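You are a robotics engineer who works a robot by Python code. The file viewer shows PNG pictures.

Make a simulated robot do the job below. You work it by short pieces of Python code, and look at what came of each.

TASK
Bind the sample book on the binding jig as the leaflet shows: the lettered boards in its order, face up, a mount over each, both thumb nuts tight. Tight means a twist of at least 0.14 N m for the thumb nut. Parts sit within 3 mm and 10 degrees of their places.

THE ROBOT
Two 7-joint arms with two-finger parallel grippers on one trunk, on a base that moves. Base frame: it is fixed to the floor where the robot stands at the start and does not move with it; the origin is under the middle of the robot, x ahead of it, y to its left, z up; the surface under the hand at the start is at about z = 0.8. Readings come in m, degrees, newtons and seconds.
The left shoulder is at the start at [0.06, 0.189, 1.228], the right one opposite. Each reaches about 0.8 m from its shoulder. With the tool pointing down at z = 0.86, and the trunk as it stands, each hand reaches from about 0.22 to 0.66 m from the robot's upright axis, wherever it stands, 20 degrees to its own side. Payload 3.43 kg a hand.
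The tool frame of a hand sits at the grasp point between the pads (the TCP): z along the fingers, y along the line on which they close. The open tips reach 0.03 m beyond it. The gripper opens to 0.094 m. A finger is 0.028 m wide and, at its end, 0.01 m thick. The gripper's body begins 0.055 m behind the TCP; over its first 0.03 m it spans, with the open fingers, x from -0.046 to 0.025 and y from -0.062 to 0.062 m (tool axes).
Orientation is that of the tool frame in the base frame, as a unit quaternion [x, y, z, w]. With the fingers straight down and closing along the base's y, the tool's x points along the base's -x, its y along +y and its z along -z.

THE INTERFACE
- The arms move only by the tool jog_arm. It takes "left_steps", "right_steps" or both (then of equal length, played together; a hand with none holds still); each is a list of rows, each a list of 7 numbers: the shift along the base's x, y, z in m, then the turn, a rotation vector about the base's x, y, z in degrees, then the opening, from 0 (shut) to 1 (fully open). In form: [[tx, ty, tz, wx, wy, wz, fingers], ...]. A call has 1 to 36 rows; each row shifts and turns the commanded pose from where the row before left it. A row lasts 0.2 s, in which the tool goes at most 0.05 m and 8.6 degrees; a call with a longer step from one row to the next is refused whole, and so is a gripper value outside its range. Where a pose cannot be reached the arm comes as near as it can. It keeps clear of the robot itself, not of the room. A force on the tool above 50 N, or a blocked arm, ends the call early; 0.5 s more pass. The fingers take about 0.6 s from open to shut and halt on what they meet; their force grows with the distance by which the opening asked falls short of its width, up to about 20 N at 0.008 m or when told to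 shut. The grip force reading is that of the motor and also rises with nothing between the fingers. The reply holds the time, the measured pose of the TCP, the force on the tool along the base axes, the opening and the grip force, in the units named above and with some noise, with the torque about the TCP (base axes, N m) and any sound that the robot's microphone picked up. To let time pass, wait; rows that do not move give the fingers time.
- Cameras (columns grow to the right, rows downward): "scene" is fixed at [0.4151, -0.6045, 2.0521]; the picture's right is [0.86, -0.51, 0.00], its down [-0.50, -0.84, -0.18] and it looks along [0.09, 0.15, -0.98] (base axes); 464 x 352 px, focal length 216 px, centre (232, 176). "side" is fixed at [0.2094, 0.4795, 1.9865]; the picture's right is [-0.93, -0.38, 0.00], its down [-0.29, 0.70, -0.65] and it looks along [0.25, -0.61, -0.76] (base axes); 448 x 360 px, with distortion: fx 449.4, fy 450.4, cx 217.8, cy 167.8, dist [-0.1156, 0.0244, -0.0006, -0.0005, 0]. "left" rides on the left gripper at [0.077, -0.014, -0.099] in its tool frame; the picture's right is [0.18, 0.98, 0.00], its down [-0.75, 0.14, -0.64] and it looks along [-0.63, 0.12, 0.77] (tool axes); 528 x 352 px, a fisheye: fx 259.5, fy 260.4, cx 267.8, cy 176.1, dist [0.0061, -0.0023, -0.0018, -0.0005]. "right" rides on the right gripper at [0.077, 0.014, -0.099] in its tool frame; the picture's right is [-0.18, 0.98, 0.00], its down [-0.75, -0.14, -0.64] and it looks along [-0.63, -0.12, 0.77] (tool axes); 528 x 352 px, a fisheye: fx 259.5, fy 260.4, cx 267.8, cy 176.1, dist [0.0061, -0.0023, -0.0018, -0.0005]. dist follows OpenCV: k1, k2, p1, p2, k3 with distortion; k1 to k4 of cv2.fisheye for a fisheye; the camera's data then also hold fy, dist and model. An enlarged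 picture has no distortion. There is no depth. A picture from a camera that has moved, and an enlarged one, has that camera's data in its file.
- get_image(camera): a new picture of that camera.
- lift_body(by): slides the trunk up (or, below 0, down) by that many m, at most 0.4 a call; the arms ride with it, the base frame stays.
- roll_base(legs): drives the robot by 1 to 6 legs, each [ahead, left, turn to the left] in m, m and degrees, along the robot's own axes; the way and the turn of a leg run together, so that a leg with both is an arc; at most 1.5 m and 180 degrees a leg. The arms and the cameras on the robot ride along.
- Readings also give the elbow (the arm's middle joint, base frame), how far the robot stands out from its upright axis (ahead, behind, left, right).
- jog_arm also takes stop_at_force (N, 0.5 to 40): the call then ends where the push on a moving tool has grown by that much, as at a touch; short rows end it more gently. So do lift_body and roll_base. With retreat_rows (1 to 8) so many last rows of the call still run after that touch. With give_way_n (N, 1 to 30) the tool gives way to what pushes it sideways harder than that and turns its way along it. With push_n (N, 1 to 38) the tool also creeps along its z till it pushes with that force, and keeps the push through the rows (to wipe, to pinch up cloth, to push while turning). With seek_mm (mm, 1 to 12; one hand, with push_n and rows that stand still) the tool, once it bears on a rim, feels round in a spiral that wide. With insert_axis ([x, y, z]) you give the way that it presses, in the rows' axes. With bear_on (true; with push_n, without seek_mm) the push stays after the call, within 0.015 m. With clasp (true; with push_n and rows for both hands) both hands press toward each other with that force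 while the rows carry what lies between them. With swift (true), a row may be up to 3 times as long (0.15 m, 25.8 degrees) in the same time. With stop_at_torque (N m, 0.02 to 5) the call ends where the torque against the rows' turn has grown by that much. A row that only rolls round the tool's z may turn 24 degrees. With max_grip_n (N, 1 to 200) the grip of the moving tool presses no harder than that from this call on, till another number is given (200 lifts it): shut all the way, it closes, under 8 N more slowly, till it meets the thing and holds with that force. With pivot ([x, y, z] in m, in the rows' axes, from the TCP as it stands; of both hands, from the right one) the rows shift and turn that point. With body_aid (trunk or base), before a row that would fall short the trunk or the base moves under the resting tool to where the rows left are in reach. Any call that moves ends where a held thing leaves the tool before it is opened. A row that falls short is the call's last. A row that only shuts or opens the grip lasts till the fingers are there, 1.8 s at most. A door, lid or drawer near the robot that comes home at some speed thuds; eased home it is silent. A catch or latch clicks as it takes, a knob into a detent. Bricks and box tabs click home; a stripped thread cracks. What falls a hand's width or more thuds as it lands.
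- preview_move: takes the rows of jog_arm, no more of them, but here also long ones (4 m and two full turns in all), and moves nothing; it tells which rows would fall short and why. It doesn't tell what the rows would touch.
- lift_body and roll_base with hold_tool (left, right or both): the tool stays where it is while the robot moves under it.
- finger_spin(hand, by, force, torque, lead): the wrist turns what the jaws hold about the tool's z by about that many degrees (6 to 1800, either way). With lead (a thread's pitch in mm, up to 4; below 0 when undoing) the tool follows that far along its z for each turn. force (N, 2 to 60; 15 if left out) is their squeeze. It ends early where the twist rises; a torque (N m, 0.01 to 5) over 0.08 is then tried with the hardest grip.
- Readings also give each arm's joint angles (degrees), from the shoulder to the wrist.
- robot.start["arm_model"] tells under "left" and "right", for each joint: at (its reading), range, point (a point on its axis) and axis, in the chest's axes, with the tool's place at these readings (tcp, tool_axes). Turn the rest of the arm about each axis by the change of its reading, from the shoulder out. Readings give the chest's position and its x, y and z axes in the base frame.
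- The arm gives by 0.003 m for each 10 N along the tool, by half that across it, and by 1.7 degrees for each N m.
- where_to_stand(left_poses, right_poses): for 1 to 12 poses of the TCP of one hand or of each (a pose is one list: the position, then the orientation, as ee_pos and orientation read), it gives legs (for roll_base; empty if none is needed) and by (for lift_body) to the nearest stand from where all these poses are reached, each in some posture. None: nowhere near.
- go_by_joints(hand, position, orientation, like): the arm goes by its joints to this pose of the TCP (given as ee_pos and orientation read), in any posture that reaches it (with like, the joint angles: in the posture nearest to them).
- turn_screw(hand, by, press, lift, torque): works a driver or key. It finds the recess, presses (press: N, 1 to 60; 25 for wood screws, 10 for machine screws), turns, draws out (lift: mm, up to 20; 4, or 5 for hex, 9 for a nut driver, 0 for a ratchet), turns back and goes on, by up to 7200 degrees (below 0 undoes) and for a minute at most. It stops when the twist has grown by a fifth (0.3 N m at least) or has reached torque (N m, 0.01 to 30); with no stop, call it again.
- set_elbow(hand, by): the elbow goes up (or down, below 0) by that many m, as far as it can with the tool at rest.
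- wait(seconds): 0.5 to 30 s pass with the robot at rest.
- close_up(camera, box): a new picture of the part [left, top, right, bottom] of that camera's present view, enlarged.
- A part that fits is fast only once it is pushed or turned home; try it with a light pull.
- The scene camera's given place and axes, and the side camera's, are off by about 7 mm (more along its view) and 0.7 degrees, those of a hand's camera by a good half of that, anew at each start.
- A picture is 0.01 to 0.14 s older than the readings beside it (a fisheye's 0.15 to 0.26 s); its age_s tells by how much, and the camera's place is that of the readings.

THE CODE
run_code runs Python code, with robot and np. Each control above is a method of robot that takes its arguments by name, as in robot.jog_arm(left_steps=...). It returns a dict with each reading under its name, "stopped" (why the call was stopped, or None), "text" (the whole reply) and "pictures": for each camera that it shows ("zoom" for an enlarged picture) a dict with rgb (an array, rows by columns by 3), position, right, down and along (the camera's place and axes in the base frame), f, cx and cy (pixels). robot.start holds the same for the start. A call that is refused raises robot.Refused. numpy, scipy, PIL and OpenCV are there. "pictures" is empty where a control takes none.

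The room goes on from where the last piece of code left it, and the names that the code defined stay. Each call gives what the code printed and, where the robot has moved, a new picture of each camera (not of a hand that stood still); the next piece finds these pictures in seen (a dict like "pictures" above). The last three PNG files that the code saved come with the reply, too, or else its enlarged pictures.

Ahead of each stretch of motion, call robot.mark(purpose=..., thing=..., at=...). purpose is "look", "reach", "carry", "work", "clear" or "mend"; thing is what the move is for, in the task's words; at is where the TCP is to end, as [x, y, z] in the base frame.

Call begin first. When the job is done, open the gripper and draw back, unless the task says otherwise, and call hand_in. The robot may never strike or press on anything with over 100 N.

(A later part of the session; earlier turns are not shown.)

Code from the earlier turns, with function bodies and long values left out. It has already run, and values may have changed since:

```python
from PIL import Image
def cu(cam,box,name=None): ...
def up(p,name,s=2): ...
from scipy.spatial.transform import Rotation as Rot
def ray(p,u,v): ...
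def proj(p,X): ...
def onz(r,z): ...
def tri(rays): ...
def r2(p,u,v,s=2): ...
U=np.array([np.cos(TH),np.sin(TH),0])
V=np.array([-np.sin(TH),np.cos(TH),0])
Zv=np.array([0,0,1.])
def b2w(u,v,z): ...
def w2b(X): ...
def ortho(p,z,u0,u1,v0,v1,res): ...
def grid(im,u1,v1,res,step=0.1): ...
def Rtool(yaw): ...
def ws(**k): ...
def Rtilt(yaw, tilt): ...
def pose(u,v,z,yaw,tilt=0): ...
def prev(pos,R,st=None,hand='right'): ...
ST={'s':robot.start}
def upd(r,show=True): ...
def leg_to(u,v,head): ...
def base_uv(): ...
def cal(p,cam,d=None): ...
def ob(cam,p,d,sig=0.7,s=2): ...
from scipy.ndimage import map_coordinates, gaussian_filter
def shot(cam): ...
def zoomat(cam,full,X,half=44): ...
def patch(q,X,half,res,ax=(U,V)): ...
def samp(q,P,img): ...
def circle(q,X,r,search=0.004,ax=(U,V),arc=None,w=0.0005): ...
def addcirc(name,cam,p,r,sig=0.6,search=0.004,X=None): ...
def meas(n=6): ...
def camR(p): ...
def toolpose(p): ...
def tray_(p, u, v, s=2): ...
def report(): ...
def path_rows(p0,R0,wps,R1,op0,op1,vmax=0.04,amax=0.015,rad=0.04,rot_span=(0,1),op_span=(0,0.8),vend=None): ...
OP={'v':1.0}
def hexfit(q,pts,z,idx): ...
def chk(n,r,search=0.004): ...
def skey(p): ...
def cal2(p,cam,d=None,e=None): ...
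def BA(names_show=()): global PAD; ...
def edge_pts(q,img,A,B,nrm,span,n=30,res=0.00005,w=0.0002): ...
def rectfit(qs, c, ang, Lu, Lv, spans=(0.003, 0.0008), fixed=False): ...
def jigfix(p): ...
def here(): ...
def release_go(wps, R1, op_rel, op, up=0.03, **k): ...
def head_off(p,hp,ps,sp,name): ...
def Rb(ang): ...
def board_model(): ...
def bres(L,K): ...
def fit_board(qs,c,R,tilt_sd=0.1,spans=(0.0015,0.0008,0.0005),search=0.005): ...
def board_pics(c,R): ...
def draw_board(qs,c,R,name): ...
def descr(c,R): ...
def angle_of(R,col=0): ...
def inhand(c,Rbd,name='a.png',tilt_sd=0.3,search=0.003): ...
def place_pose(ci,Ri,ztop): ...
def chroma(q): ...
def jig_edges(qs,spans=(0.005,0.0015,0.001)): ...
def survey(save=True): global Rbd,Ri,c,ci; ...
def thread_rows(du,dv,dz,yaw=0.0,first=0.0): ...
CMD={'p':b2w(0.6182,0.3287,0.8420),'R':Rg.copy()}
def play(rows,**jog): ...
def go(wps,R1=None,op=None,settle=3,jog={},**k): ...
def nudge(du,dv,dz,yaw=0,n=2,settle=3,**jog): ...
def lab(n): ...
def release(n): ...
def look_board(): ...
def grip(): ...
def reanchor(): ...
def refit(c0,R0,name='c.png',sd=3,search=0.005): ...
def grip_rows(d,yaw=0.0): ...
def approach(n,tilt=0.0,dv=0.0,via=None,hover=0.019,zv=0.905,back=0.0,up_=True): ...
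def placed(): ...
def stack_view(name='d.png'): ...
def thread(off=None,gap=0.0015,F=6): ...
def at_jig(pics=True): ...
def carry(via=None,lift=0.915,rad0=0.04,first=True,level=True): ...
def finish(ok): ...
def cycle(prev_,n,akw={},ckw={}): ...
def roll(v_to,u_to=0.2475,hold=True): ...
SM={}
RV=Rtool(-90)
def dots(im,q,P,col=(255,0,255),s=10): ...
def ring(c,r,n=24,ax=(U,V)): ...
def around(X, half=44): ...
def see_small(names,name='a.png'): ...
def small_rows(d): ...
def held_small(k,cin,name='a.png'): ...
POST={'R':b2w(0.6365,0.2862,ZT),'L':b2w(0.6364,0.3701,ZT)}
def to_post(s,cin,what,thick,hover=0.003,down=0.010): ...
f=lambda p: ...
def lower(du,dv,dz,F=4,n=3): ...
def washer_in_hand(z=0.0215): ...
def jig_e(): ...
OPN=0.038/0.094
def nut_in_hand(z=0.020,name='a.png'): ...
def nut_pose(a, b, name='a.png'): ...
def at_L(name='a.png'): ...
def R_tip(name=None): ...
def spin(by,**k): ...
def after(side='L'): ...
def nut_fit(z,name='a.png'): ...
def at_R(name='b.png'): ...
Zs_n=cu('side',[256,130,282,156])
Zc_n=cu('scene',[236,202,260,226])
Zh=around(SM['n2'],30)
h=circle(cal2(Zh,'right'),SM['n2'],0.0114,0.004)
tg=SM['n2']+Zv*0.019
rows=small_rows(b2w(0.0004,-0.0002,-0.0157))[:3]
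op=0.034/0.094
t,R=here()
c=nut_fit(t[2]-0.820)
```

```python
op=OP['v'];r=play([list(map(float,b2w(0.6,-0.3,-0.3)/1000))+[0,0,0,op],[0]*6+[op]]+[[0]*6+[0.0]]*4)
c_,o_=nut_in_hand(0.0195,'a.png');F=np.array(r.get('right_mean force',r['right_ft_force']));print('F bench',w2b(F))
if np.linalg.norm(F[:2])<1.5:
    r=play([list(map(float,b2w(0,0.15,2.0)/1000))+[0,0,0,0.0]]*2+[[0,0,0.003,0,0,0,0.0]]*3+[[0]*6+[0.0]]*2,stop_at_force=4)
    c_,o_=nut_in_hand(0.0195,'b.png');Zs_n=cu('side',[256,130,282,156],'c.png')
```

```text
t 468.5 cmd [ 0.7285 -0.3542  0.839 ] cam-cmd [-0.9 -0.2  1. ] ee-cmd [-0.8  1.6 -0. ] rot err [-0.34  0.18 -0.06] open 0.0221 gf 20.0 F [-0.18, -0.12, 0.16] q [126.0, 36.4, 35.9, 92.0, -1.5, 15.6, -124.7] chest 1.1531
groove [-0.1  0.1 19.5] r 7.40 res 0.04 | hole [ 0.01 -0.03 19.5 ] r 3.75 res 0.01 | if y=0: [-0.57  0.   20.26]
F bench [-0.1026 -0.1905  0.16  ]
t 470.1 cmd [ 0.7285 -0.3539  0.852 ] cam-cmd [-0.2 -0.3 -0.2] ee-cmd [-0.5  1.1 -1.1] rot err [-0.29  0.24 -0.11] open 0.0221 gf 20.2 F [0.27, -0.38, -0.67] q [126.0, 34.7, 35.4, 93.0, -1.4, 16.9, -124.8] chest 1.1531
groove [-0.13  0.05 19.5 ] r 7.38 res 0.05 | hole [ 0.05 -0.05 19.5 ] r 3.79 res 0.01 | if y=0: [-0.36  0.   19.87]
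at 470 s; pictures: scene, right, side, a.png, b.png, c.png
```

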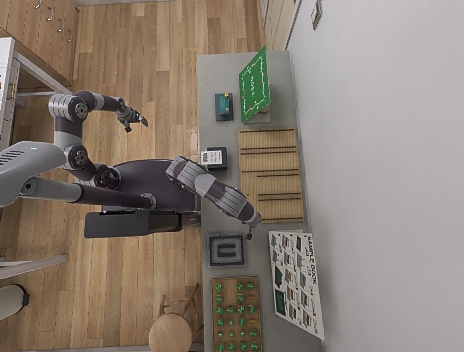

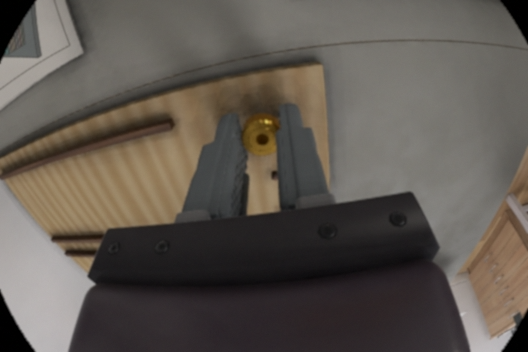

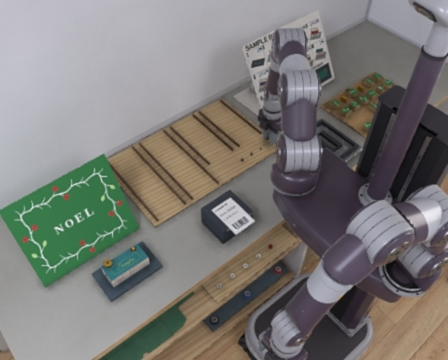

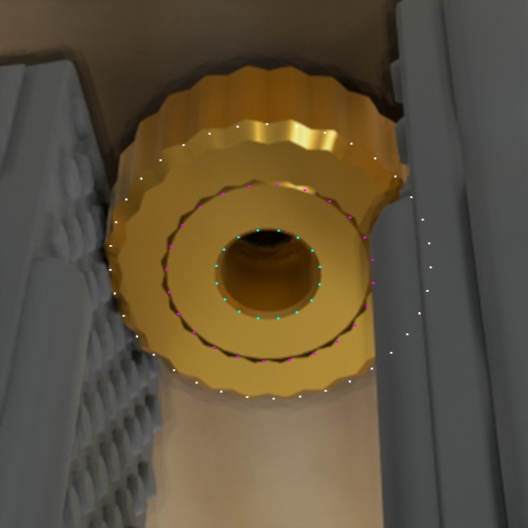

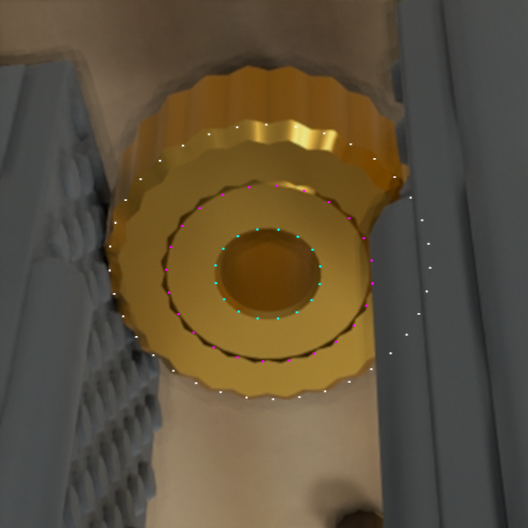

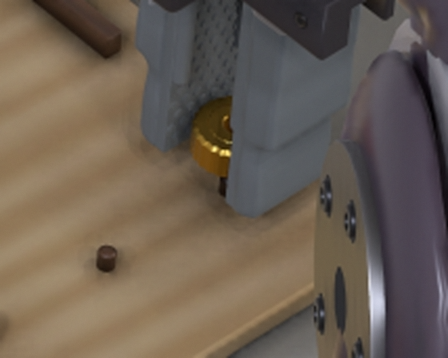

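```python
CIN=np.array([0.0001,0,0.0193])
r=to_post('R',CIN,'second thumb nut',0.0135,hover=0.0025,down=0.008)
if not r['stopped']: at_R()
```

```text
t 475.8 cmd [0.6362 0.286  0.9036] cam-cmd [-0.7  1.4  0.7] ee-cmd [-0.9  0.4  1.3] rot err [-0.36  0.21 -0.07] open 0.0221 gf 19.8 F [-0.05, -0.09, -0.73] q [25.1, 44.0, 22.9, 73.7, 0.0, 39.7, -25.2] chest 1.1529
jig e [-0.26  0.35 -0.15] [24, 24, 24] yaw 0.14
groove [-0.05  0.03 19.3 ] r 7.35 res 0.03 | hole [ 0.12 -0.01 19.3 ] r 3.76 res 0.00 | if y=0: [-0.19  0.   19.51]
nut - post [-1.18  1.34 16.55] | scene [-1.36  0.86 16.55] r 3.68
at 476 s; pictures: scene, right, side, a.png, b.png
```

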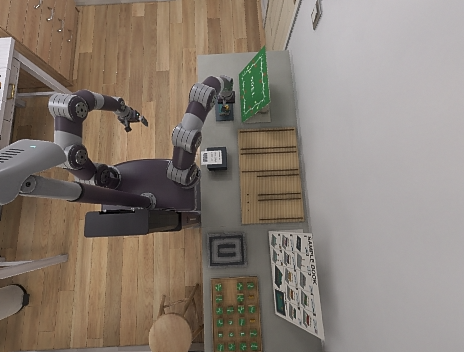

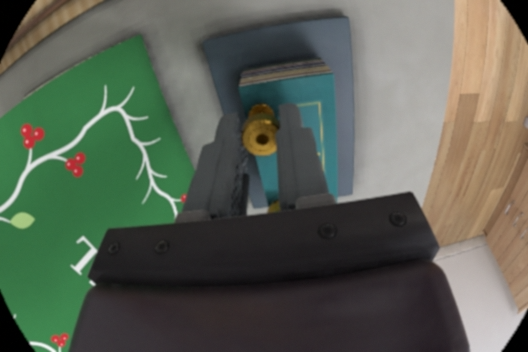

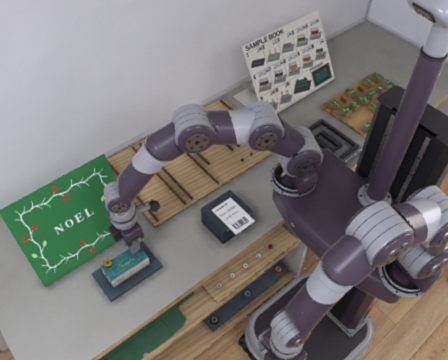

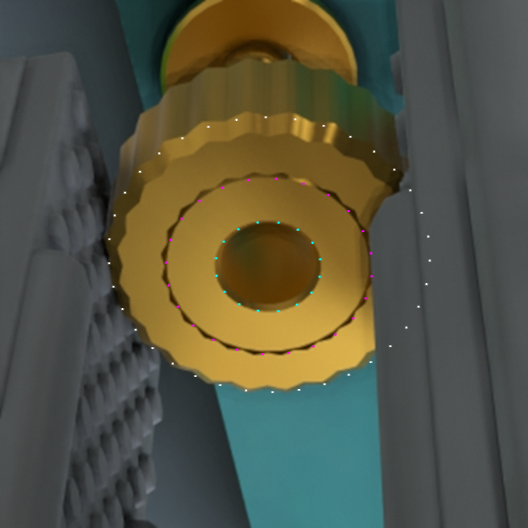

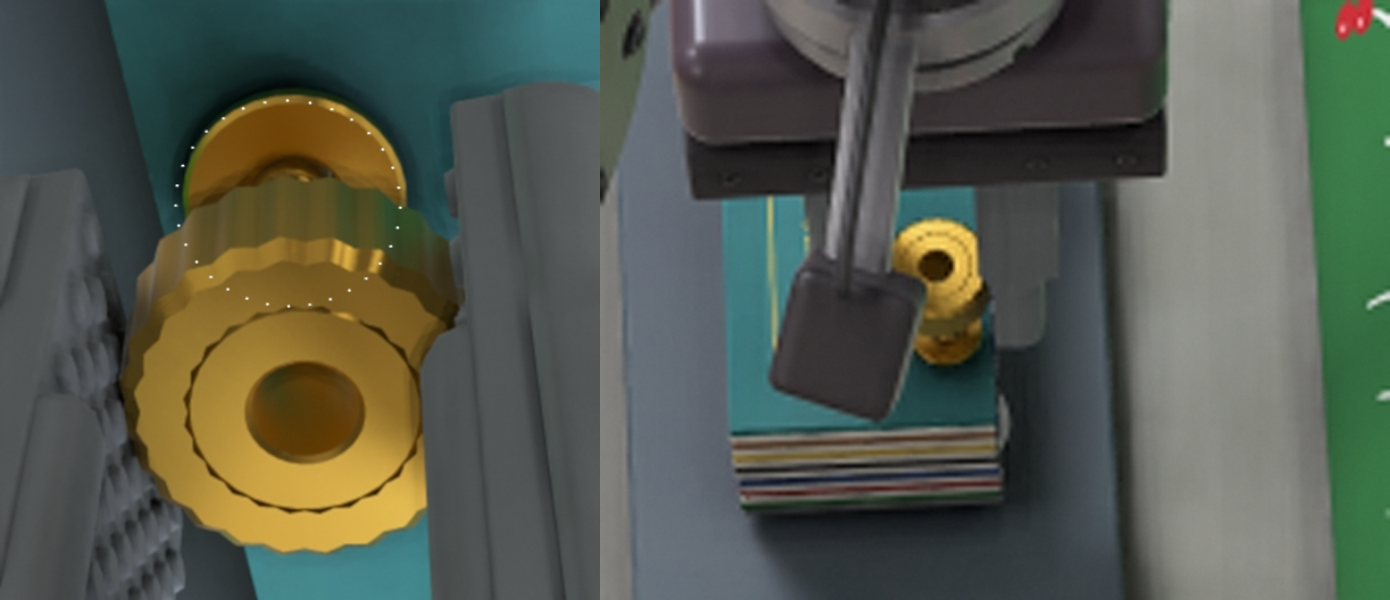

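```python
op=OP['v']
rows=[list(map(float,b2w(0.8,-0.4,-0.8)/1000))+[0,0,0,op]]+[[0,0,-0.0015,0,0,0,op]]*7+[[0]*6+[op]]*2
r=play(rows,stop_at_force=3);at_R()
```

```text
t 478.0 cmd [0.637  0.2856 0.8954] cam-cmd [ 0.  -0.4  0.3] ee-cmd [-0.4 -0.3 -0.3] rot err [-0.34  0.1  -0.1 ] open 0.0221 gf 19.9 F [0.9, 0.8, 1.1] q [25.3, 44.9, 23.3, 73.3, 0.0, 38.8, -25.3] chest 1.1528
["stopped in row 8 (right hand): the force on the tool changed by as much as was asked; the commanded pose now lies on the row's line, as far along as the tool got"]
jig e [-1.02  0.16  0.32] [22, 24, 24] yaw 0.15
groove [-0.02  0.05 19.3 ] r 7.39 res 0.04 | hole [ 0.16 -0.03 19.3 ] r 3.77 res 0.00 | if y=0: [-0.26  0.   19.69]
nut - post [-0.44 -1.01  8.47] | scene [-0.35 -1.12  8.47] r 3.64
at 478 s; pictures: scene, right, side, a.png, b.png
```

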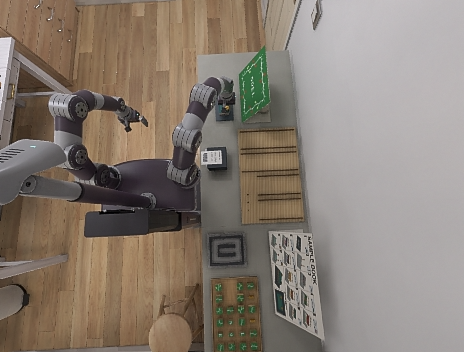

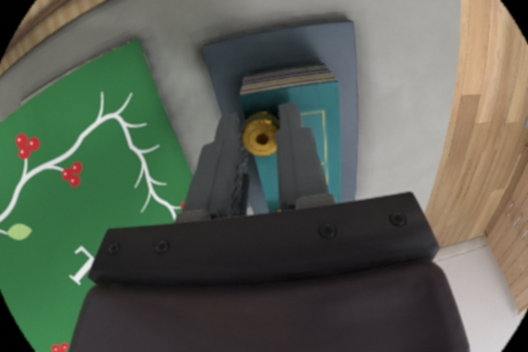

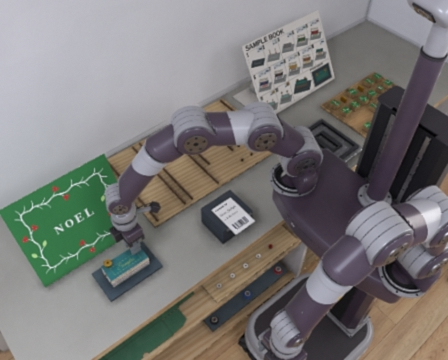

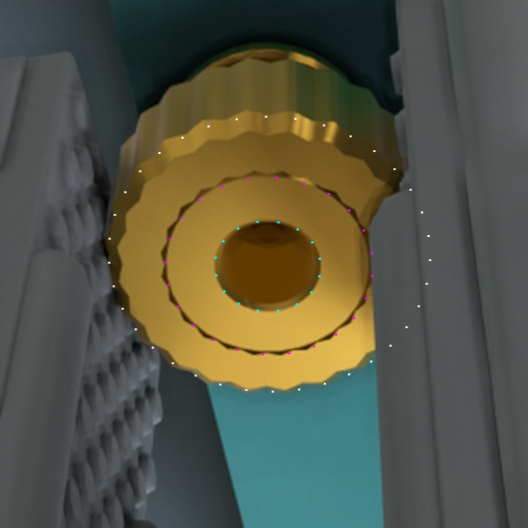

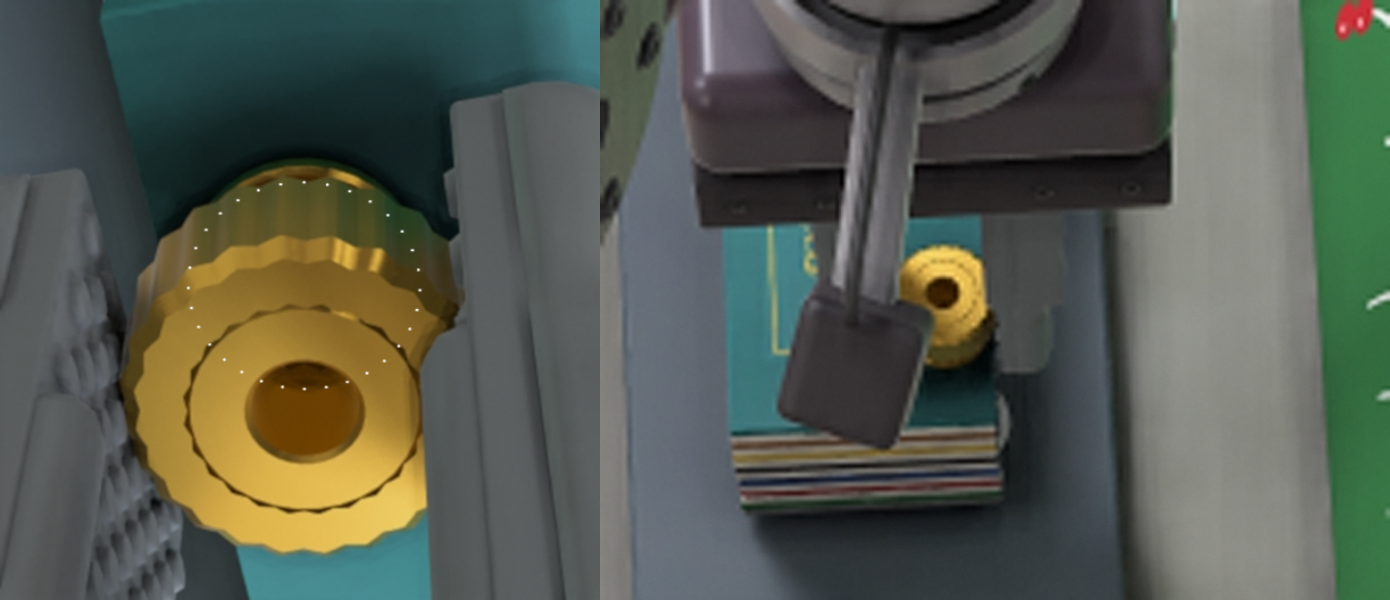

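```python
Zc_ref=cu('scene',[212,88,240,124]);Zs_ref=cu('side',[88,238,168,302])
robot.mark(purpose='work',thing='second thumb nut',at=list(map(float,CMD['p']-Zv*0.004)))
r=spin(1800,force=15,torque=0.2,lead=1.0)
after()
```

```text
t: 540.6
right_ee_pos: [0.6981, -0.0464, 0.8919]
right_orientation: [0.815, 0.579, -0.009, -0.002]
right_ft_force: [-0.1, 0.3, -0.7]
right_mean force: [0.66, 0.01, -0.38]
right_ft_torque: [-0.04, 0.02, -0.01]
right_opening: 0.0351
right_gripper_force: 0.0
right_joint angles: [25.4, 44.7, 26.1, 69.8, 0.5, 40.3, 145.2]
right_elbow: [0.5398, -0.1653, 1.2866]
fingers rolled: 1250.0
strokes: 8
[0.6382 0.2868 0.8919] tool z [-0.0116 -0.0143 -0.9998]
tcp [0.6378 0.2866 0.8917]
groove [-0.9  -0.41 19.6 ] r 7.40 res 0.09 | hole [-0.49 -0.35 19.6 ] r 3.38 res 0.02 | if y=0: [ 0.96  0.   16.63]
at 541 s; pictures: scene, right, side, b.png, c.png, a.png
```

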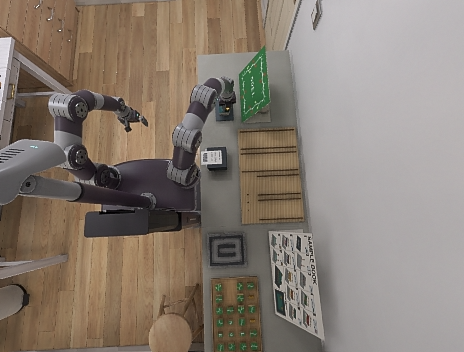

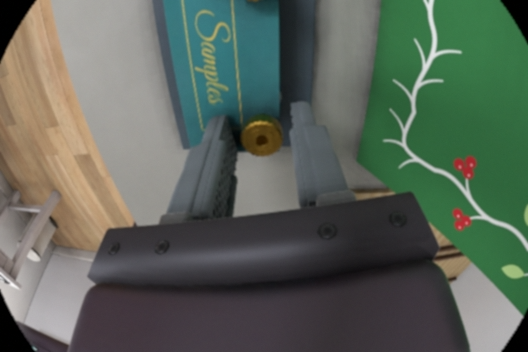

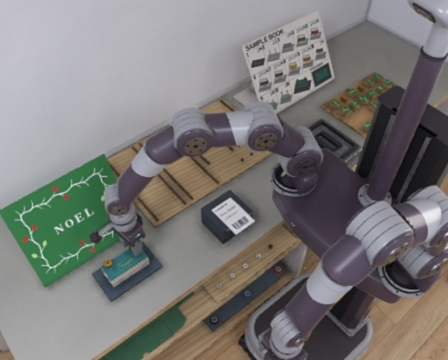

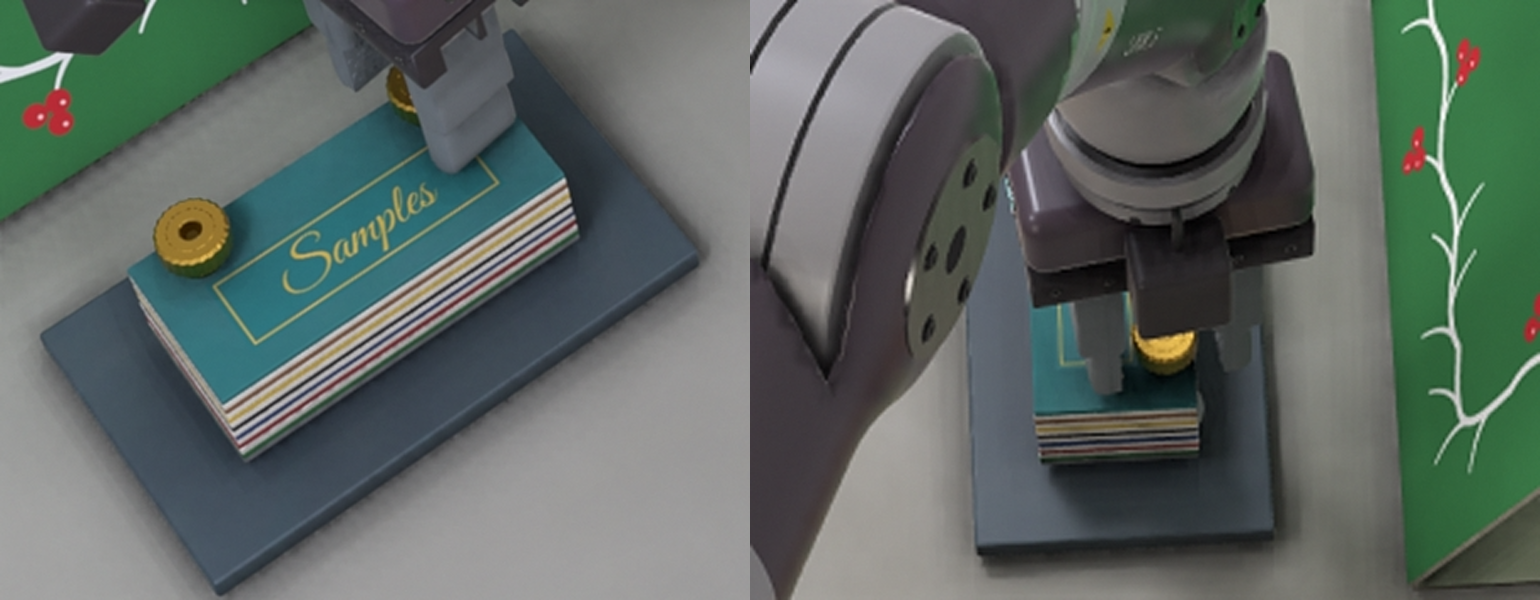

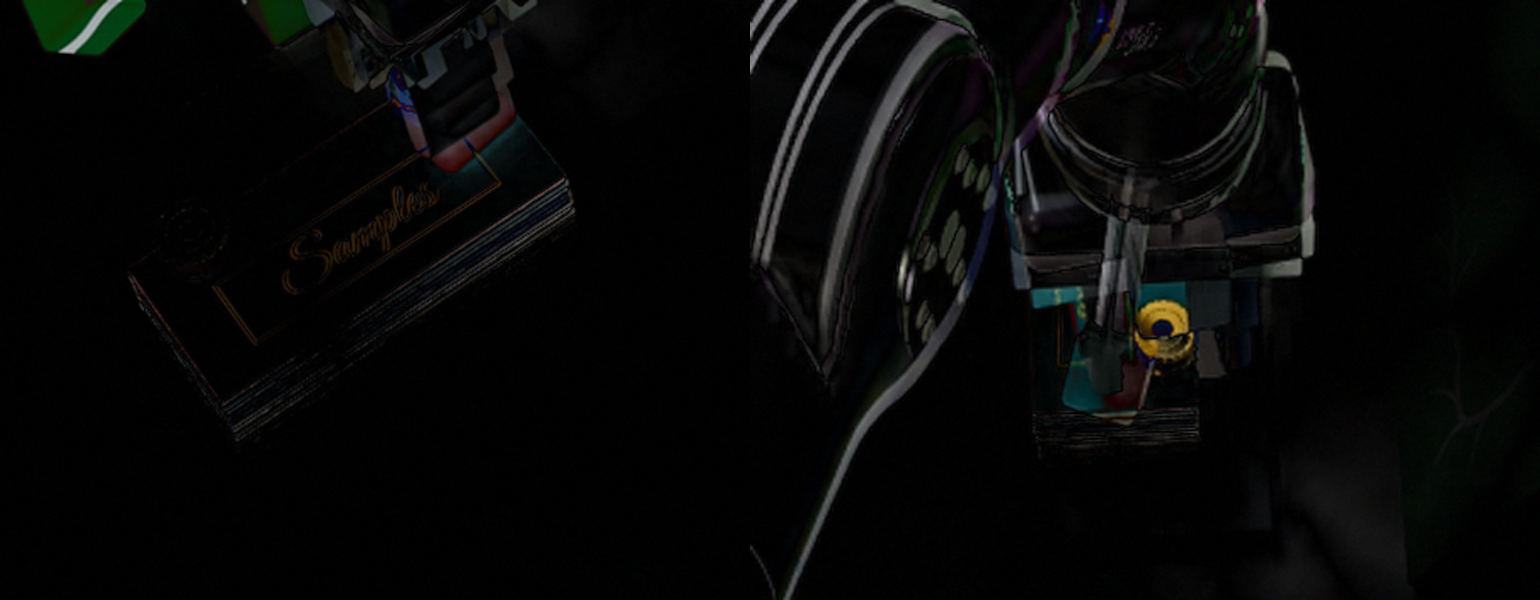

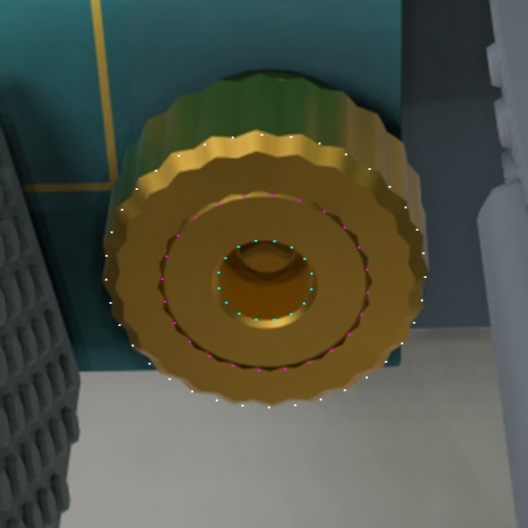

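```python
r=spin(900,force=15,torque=0.2,lead=1.0)
after()
```

```text
t: 573.0
right_ee_pos: [0.6975, -0.0451, 0.8901]
right_orientation: [0.51, 0.86, -0.007, -0.005]
right_ft_force: [-0.6, 0.1, 0.5]
right_mean force: [0.0, 0.2, 0.02]
right_ft_torque: [0.0, 0.04, 0.0]
right_opening: 0.035
right_gripper_force: 0.1
right_joint angles: [25.3, 44.8, 26.3, 69.8, 0.3, 40.0, 97.8]
right_elbow: [0.5417, -0.1612, 1.2851]
fingers rolled: 325.0
strokes: 4
stopped: the twist at the wrist rose to the torque asked for
[0.637  0.2876 0.8901] tool z [-0.0106 -0.0135 -0.9999]
tcp [0.6367 0.2881 0.8888]
groove [-2.17 -0.34 19.6 ] r 7.53 res 0.07 | hole [-1.72 -0.51 19.6 ] r 3.54 res 0.07 | if y=0: [-0.62  0.   17.17]
at 573 s; pictures: scene, right, side, b.png, c.png, a.png
```

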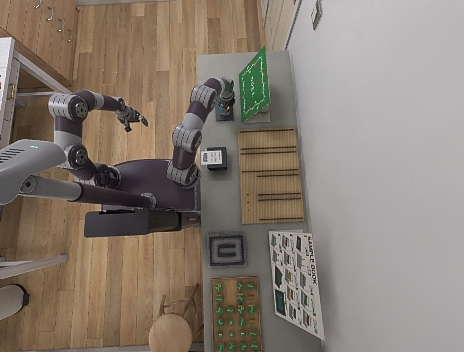

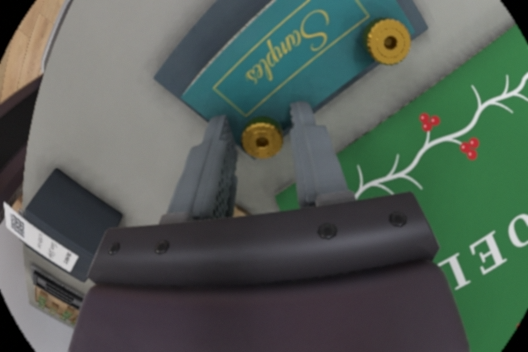

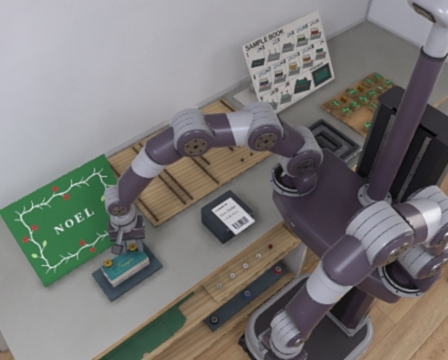

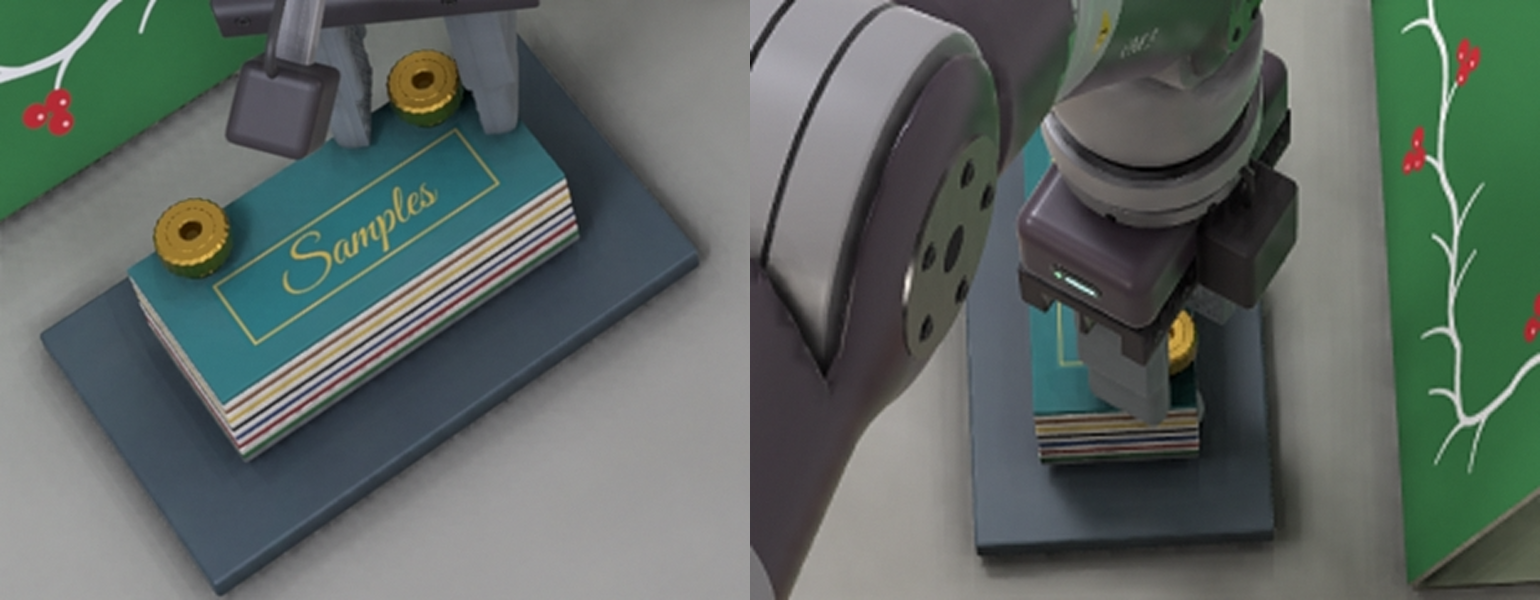

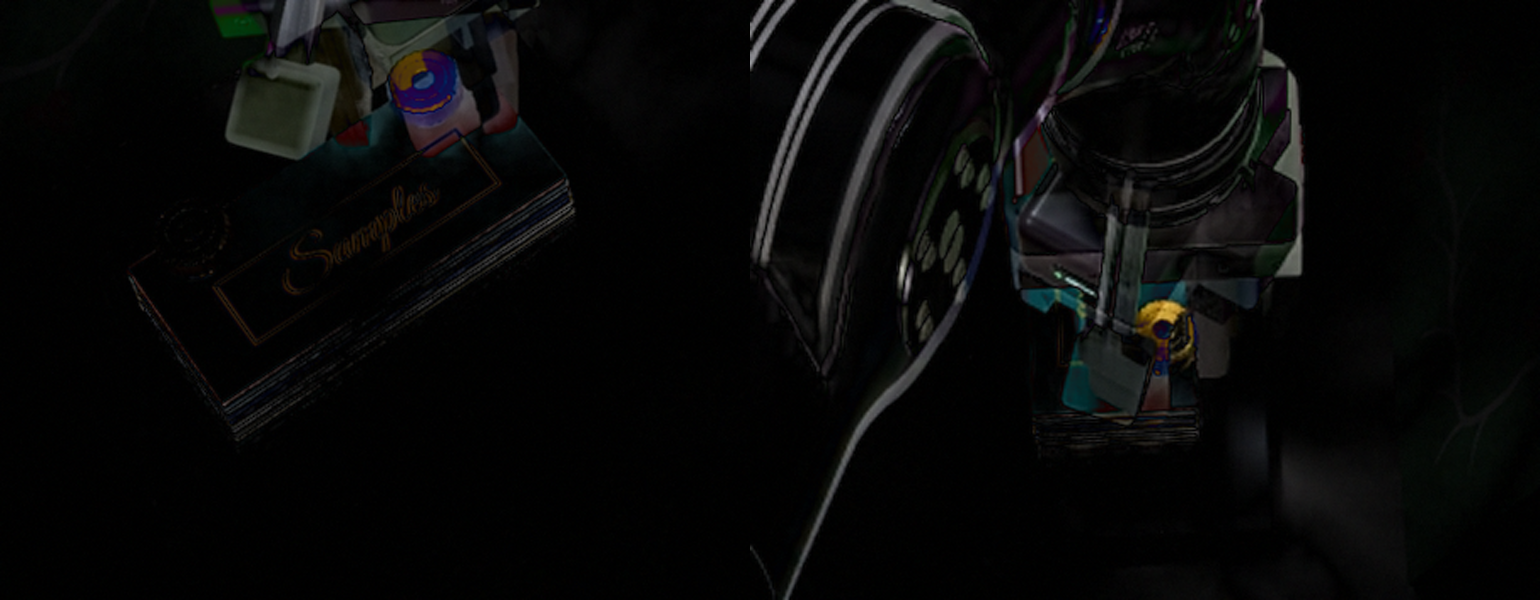

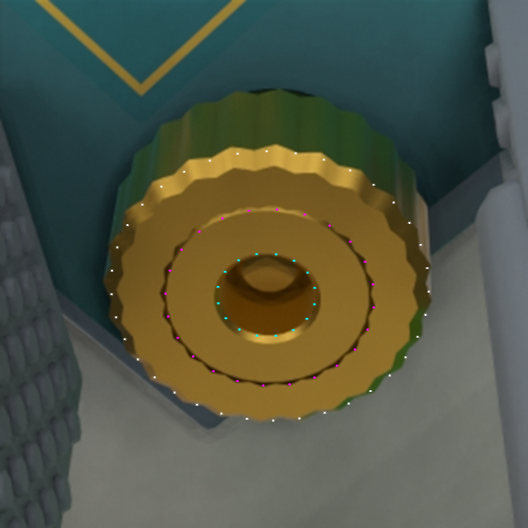

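```python
Zs2=cu('side',[88,238,168,302]);q=cal(Zs2,'side');q0=cal(Zs_ref,'side')
g0=gaussian_filter(Zs_ref['rgb'].astype(float).mean(-1),0.7);g1=gaussian_filter(Zs2['rgb'].astype(float).mean(-1),0.7)
def shift(X,h=14):
    u,v=map(int,proj(q,X)[0]);A=g0[v-h:v+h,u-h:u+h];B=g1[v-h:v+h,u-h:u+h];gy,gx=np.gradient((A+B)/2)
    M=np.c_[gx.ravel(),gy.ravel(),np.ones(gx.size)];s=np.linalg.lstsq(M,(A-B).ravel(),rcond=None)[0]
    px=np.linalg.norm(proj(q,X+V*0.001)[0]-proj(q,X)[0]);return np.round(s[:2]/px,2)
for nm,X in (('left nut',POST['L']+Zv*0.004),('frame corner near left nut',b2w(0.624,0.370,0.857)),('frame corner front left',b2w(0.598,0.370,0.857)),('frame corner front right',b2w(0.598,0.286,0.857)),('stack corner top',b2w(0.588,0.390,0.852)),('stack corner mid',b2w(0.588,0.390,0.836)),('stack corner low',b2w(0.588,0.390,0.820)),('jig corner',b2w(0.5629,0.4174,0.81))):
    print(nm,shift(X,8 if 'stack' in nm else 14),'mm (picture right, down)')
a=cu('side',[104,250,128,274]);b=cu('side',[126,234,150,258]);Image.fromarray(np.hstack([f(a),f(b)])).save('a.png')
```

```text
left nut [0.02 0.02] mm (picture right, down)
frame corner near left nut [-0.24  0.25] mm (picture right, down)
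frame corner front left [-0.16  0.35] mm (picture right, down)
frame corner front right [-0.48 -0.03] mm (picture right, down)
stack corner top [0.14 0.31] mm (picture right, down)
stack corner mid [0.13 0.16] mm (picture right, down)
stack corner low [ 0.02 -0.  ] mm (picture right, down)
jig corner [-0. -0.] mm (picture right, down)
at 573 s; pictures: a.png
```

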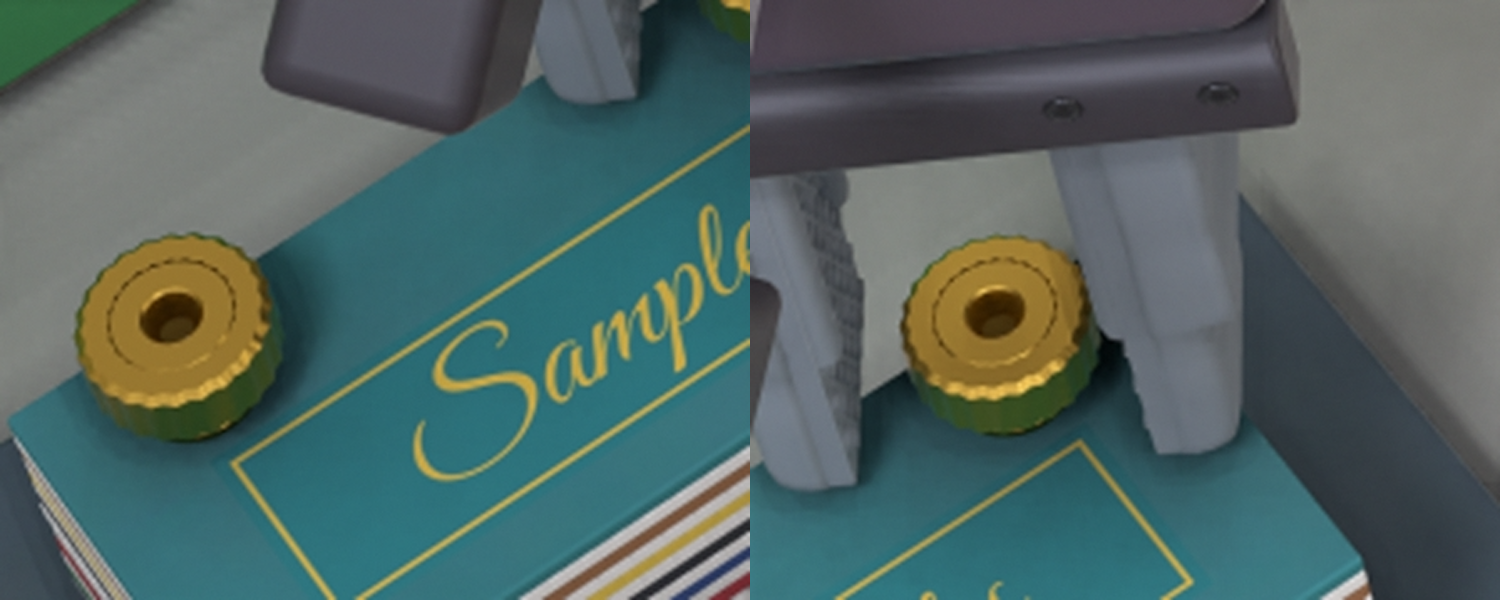

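```python
reanchor();CMD['R']=Rot.from_quat(ST['s']['right_orientation']).as_matrix();OP['v']=ST['s']['right_opening']/0.094
xr=w2b(CMD['R'][:,0]);Rn=Rtool(np.degrees(np.arctan2(xr[1],xr[0])))
tg=np.r_[POST['L'][:2],0.8925]
robot.mark(purpose='reach',thing='first thumb nut',at=list(map(float,tg)))
r=go([np.r_[CMD['p'][:2],0.918],np.r_[tg[:2],0.918],tg],Rn,rad=[0.010,0.010],vmax=0.022,amax=0.007)
t,R=here();c=nut_fit(t[2]-0.8725);print(c*1000,w2b(R@np.r_[c[:2],0])*1000)
```

```text
anchor [0.6369 0.2879 0.8895]
t 575.5 cmd [0.6364 0.3701 0.8925] cam-cmd [0.5 0.6 1.6] ee-cmd [0.9 0.1 2.8] rot err [-0.09  0.07 -0.08] open 0.035 gf 0.0 F [0.11, 0.12, 0.03] q [21.5, 64.1, 10.8, 51.6, 0.1, 53.4, 101.7] chest 1.1569
groove [-0.37  0.96 21.62] r 7.50 by size [ 1.21  1.29 19.04]
[ 0.4174  1.1266 20.3256] [ 0.2721  1.1702 -0.0021]
at 576 s; pictures: scene, right, side, a.png
```

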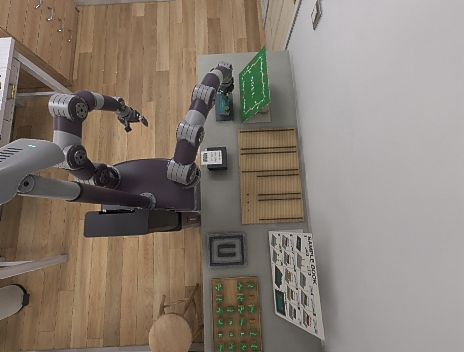

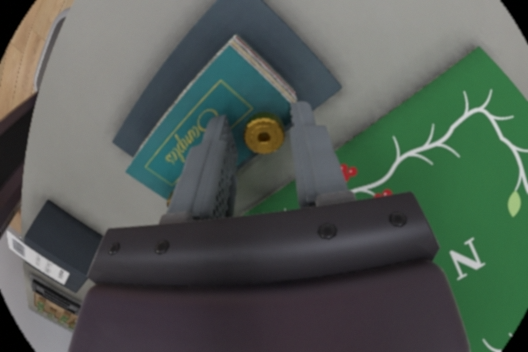

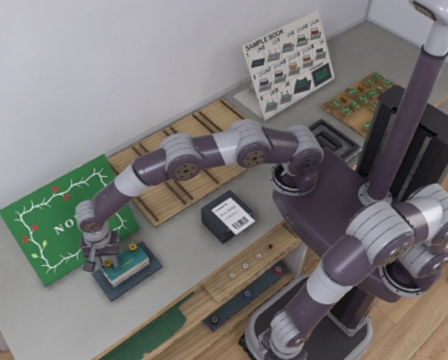

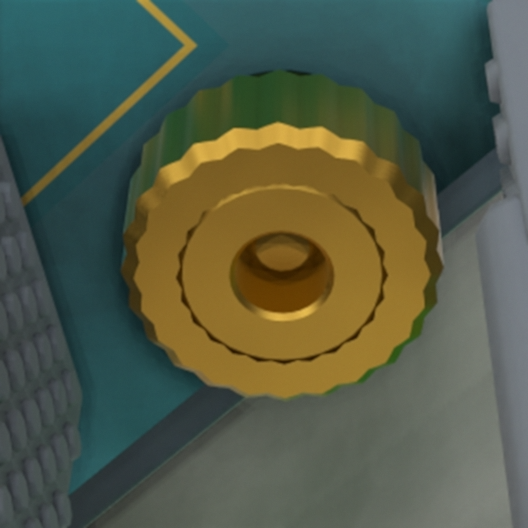

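```python
Zc_ref=cu('scene',[212,88,240,124]);Zs_ref=cu('side',[88,238,168,302]);La=cu('side',[104,250,128,274])
robot.mark(purpose='work',thing='first thumb nut',at=list(map(float,CMD['p'])))
r=spin(60,force=15,torque=0.2,lead=1.0)
after()
```

```text
t: 592.8
right_ee_pos: [0.7374, 0.0272, 0.8938]
right_orientation: [0.561, 0.828, 0.001, -0.003]
right_ft_force: [0.0, 0.3, -0.3]
right_mean force: [0.2, 0.22, -0.04]
right_ft_torque: [0.02, 0.0, -0.03]
right_opening: 0.035
right_gripper_force: 0.1
right_joint angles: [21.6, 63.8, 11.5, 51.5, 0.4, 53.2, 108.2]
right_elbow: [0.5549, -0.1284, 1.234]
fingers rolled: 60.0
strokes: 3
[0.6383 0.3702 0.8938] tool z [-0.0058  0.0026 -1.    ]
tcp [0.6367 0.3694 0.8934]
groove [ 1.39  1.38 19.6 ] r 7.41 res 0.05 | hole [ 1.71  1.35 19.6 ] r 3.45 res 0.08 | if y=0: [-5.34  0.   30.68]
at 593 s; pictures: scene, right, side, b.png, c.png, a.png
```

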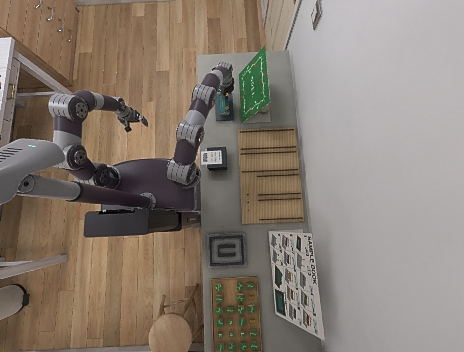

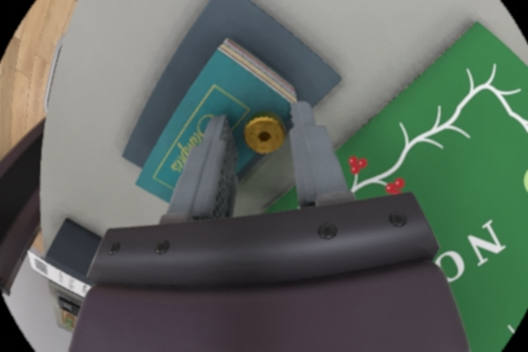

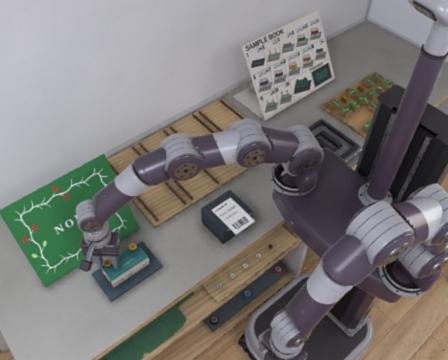

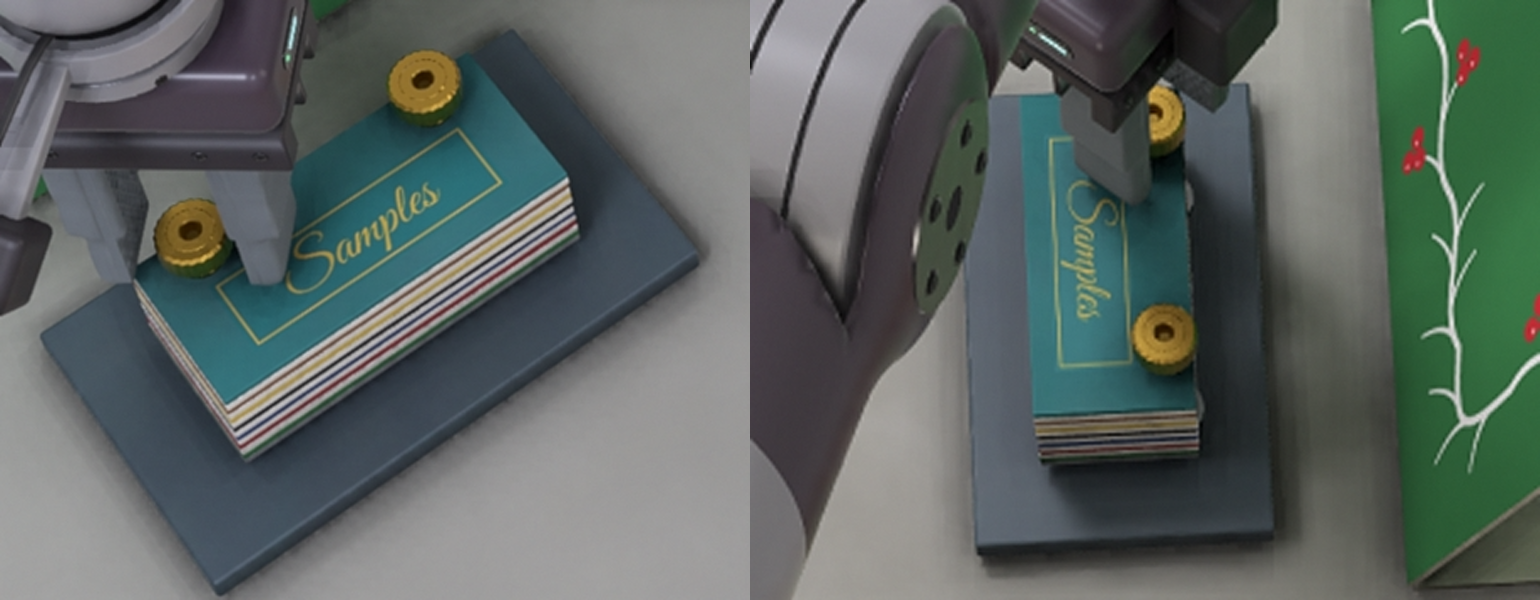

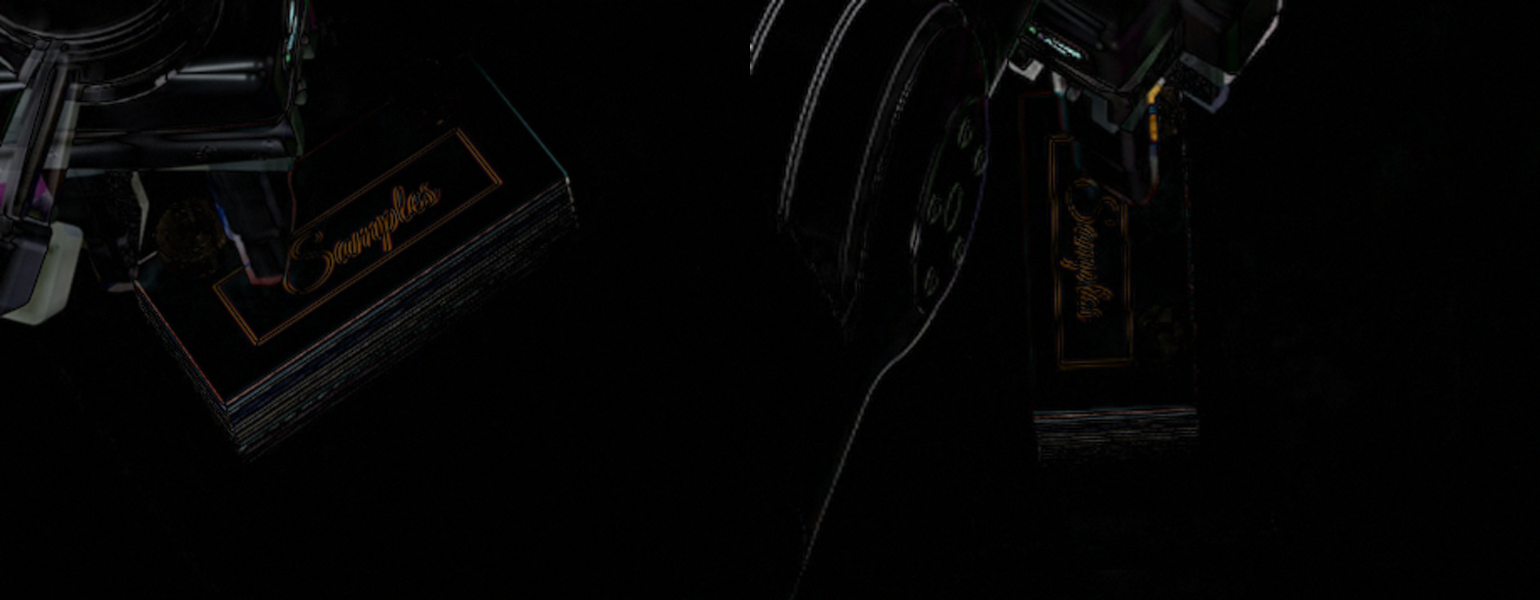

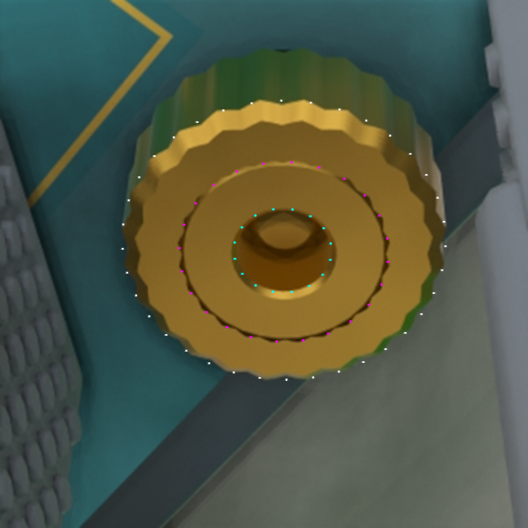

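```python
reanchor();CMD['R']=Rot.from_quat(ST['s']['right_orientation']).as_matrix();OP['v']=ST['s']['right_opening']/0.094
def knurl(q,C):
    a=np.radians(np.arange(0,360,1.0));img=q['rgb'].astype(float)
    g=circle(q,C,0.0073,0.002,w=0.0003)
    pr=np.mean([samp(q,g[0]+r_*(np.cos(a)[:,None]*U+np.sin(a)[:,None]*V),img).mean(-1) for r_ in (0.0071,0.0073,0.0075,0.0102,0.0105)],0)
    F_=np.fft.rfft(pr-pr.mean());k=np.argmax(np.abs(F_[18:32]))+18
    return int(k),round(float(-np.degrees(np.angle(F_[24]))/24),1),round(float(np.abs(F_[24])/360),2)
Lb=cu('side',[104,250,128,274]);CL=np.r_[POST['L'][:2],0.8725]
print('knurl before/after the short spin',knurl(cal(La,'side'),CL),knurl(cal(Lb,'side'),CL))
t,R=here();d=R@np.array([0.0011,0.0011,0.0008]);op=OP['v']
r=play([list(map(float,d))+[0,0,0,op]]+[[0]*6+[0.0]]*4,max_grip_n=200);print(r['right_ft_torque'])
r=play([[0,0,0,0,0,-1.5,0.0]]*30+[[0]*6+[0.0]]*2,stop_at_torque=0.18);print(r['right_ft_torque'],r['right_ft_force'])
```

```text
anchor [0.6375 0.3698 0.8936]
knurl before/after the short spin (23, -5.2, 0.92) (24, -5.8, 1.13)
t 594.1 cmd [0.6374 0.3714 0.8928] cam-cmd [-1.5  1.  -0.8] ee-cmd [-0.9  0.2 -0.6] rot err [-0.19 -0.08  0.01] open 0.0222 gf 20.0 F [-0.75, -0.33, 1.58] q [21.5, 64.7, 10.9, 50.5, 0.4, 53.9, 108.3] chest 1.1569
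[-0.01, -0.02, -0.02]
t 600.7 cmd [0.6374 0.3714 0.8927] cam-cmd [-0.6  0.4  0.6] ee-cmd [-0.8  0.5 -0.6] rot err [-0.25 -0.33  9.9 ] open 0.0205 gf 19.9 F [0.4, -1.2, 0.6] q [21.4, 64.2, 11.3, 50.9, 0.0, 53.2, 143.9] chest 1.1569
['stopped in row 25 (right hand): the torque grew by the amount asked; the commanded pose is now the measured one']
[-0.03, 0.0, 0.15] [0.4, -1.2, 0.6]
at 601 s; pictures: scene, right, side, 1696_zoom.png
```

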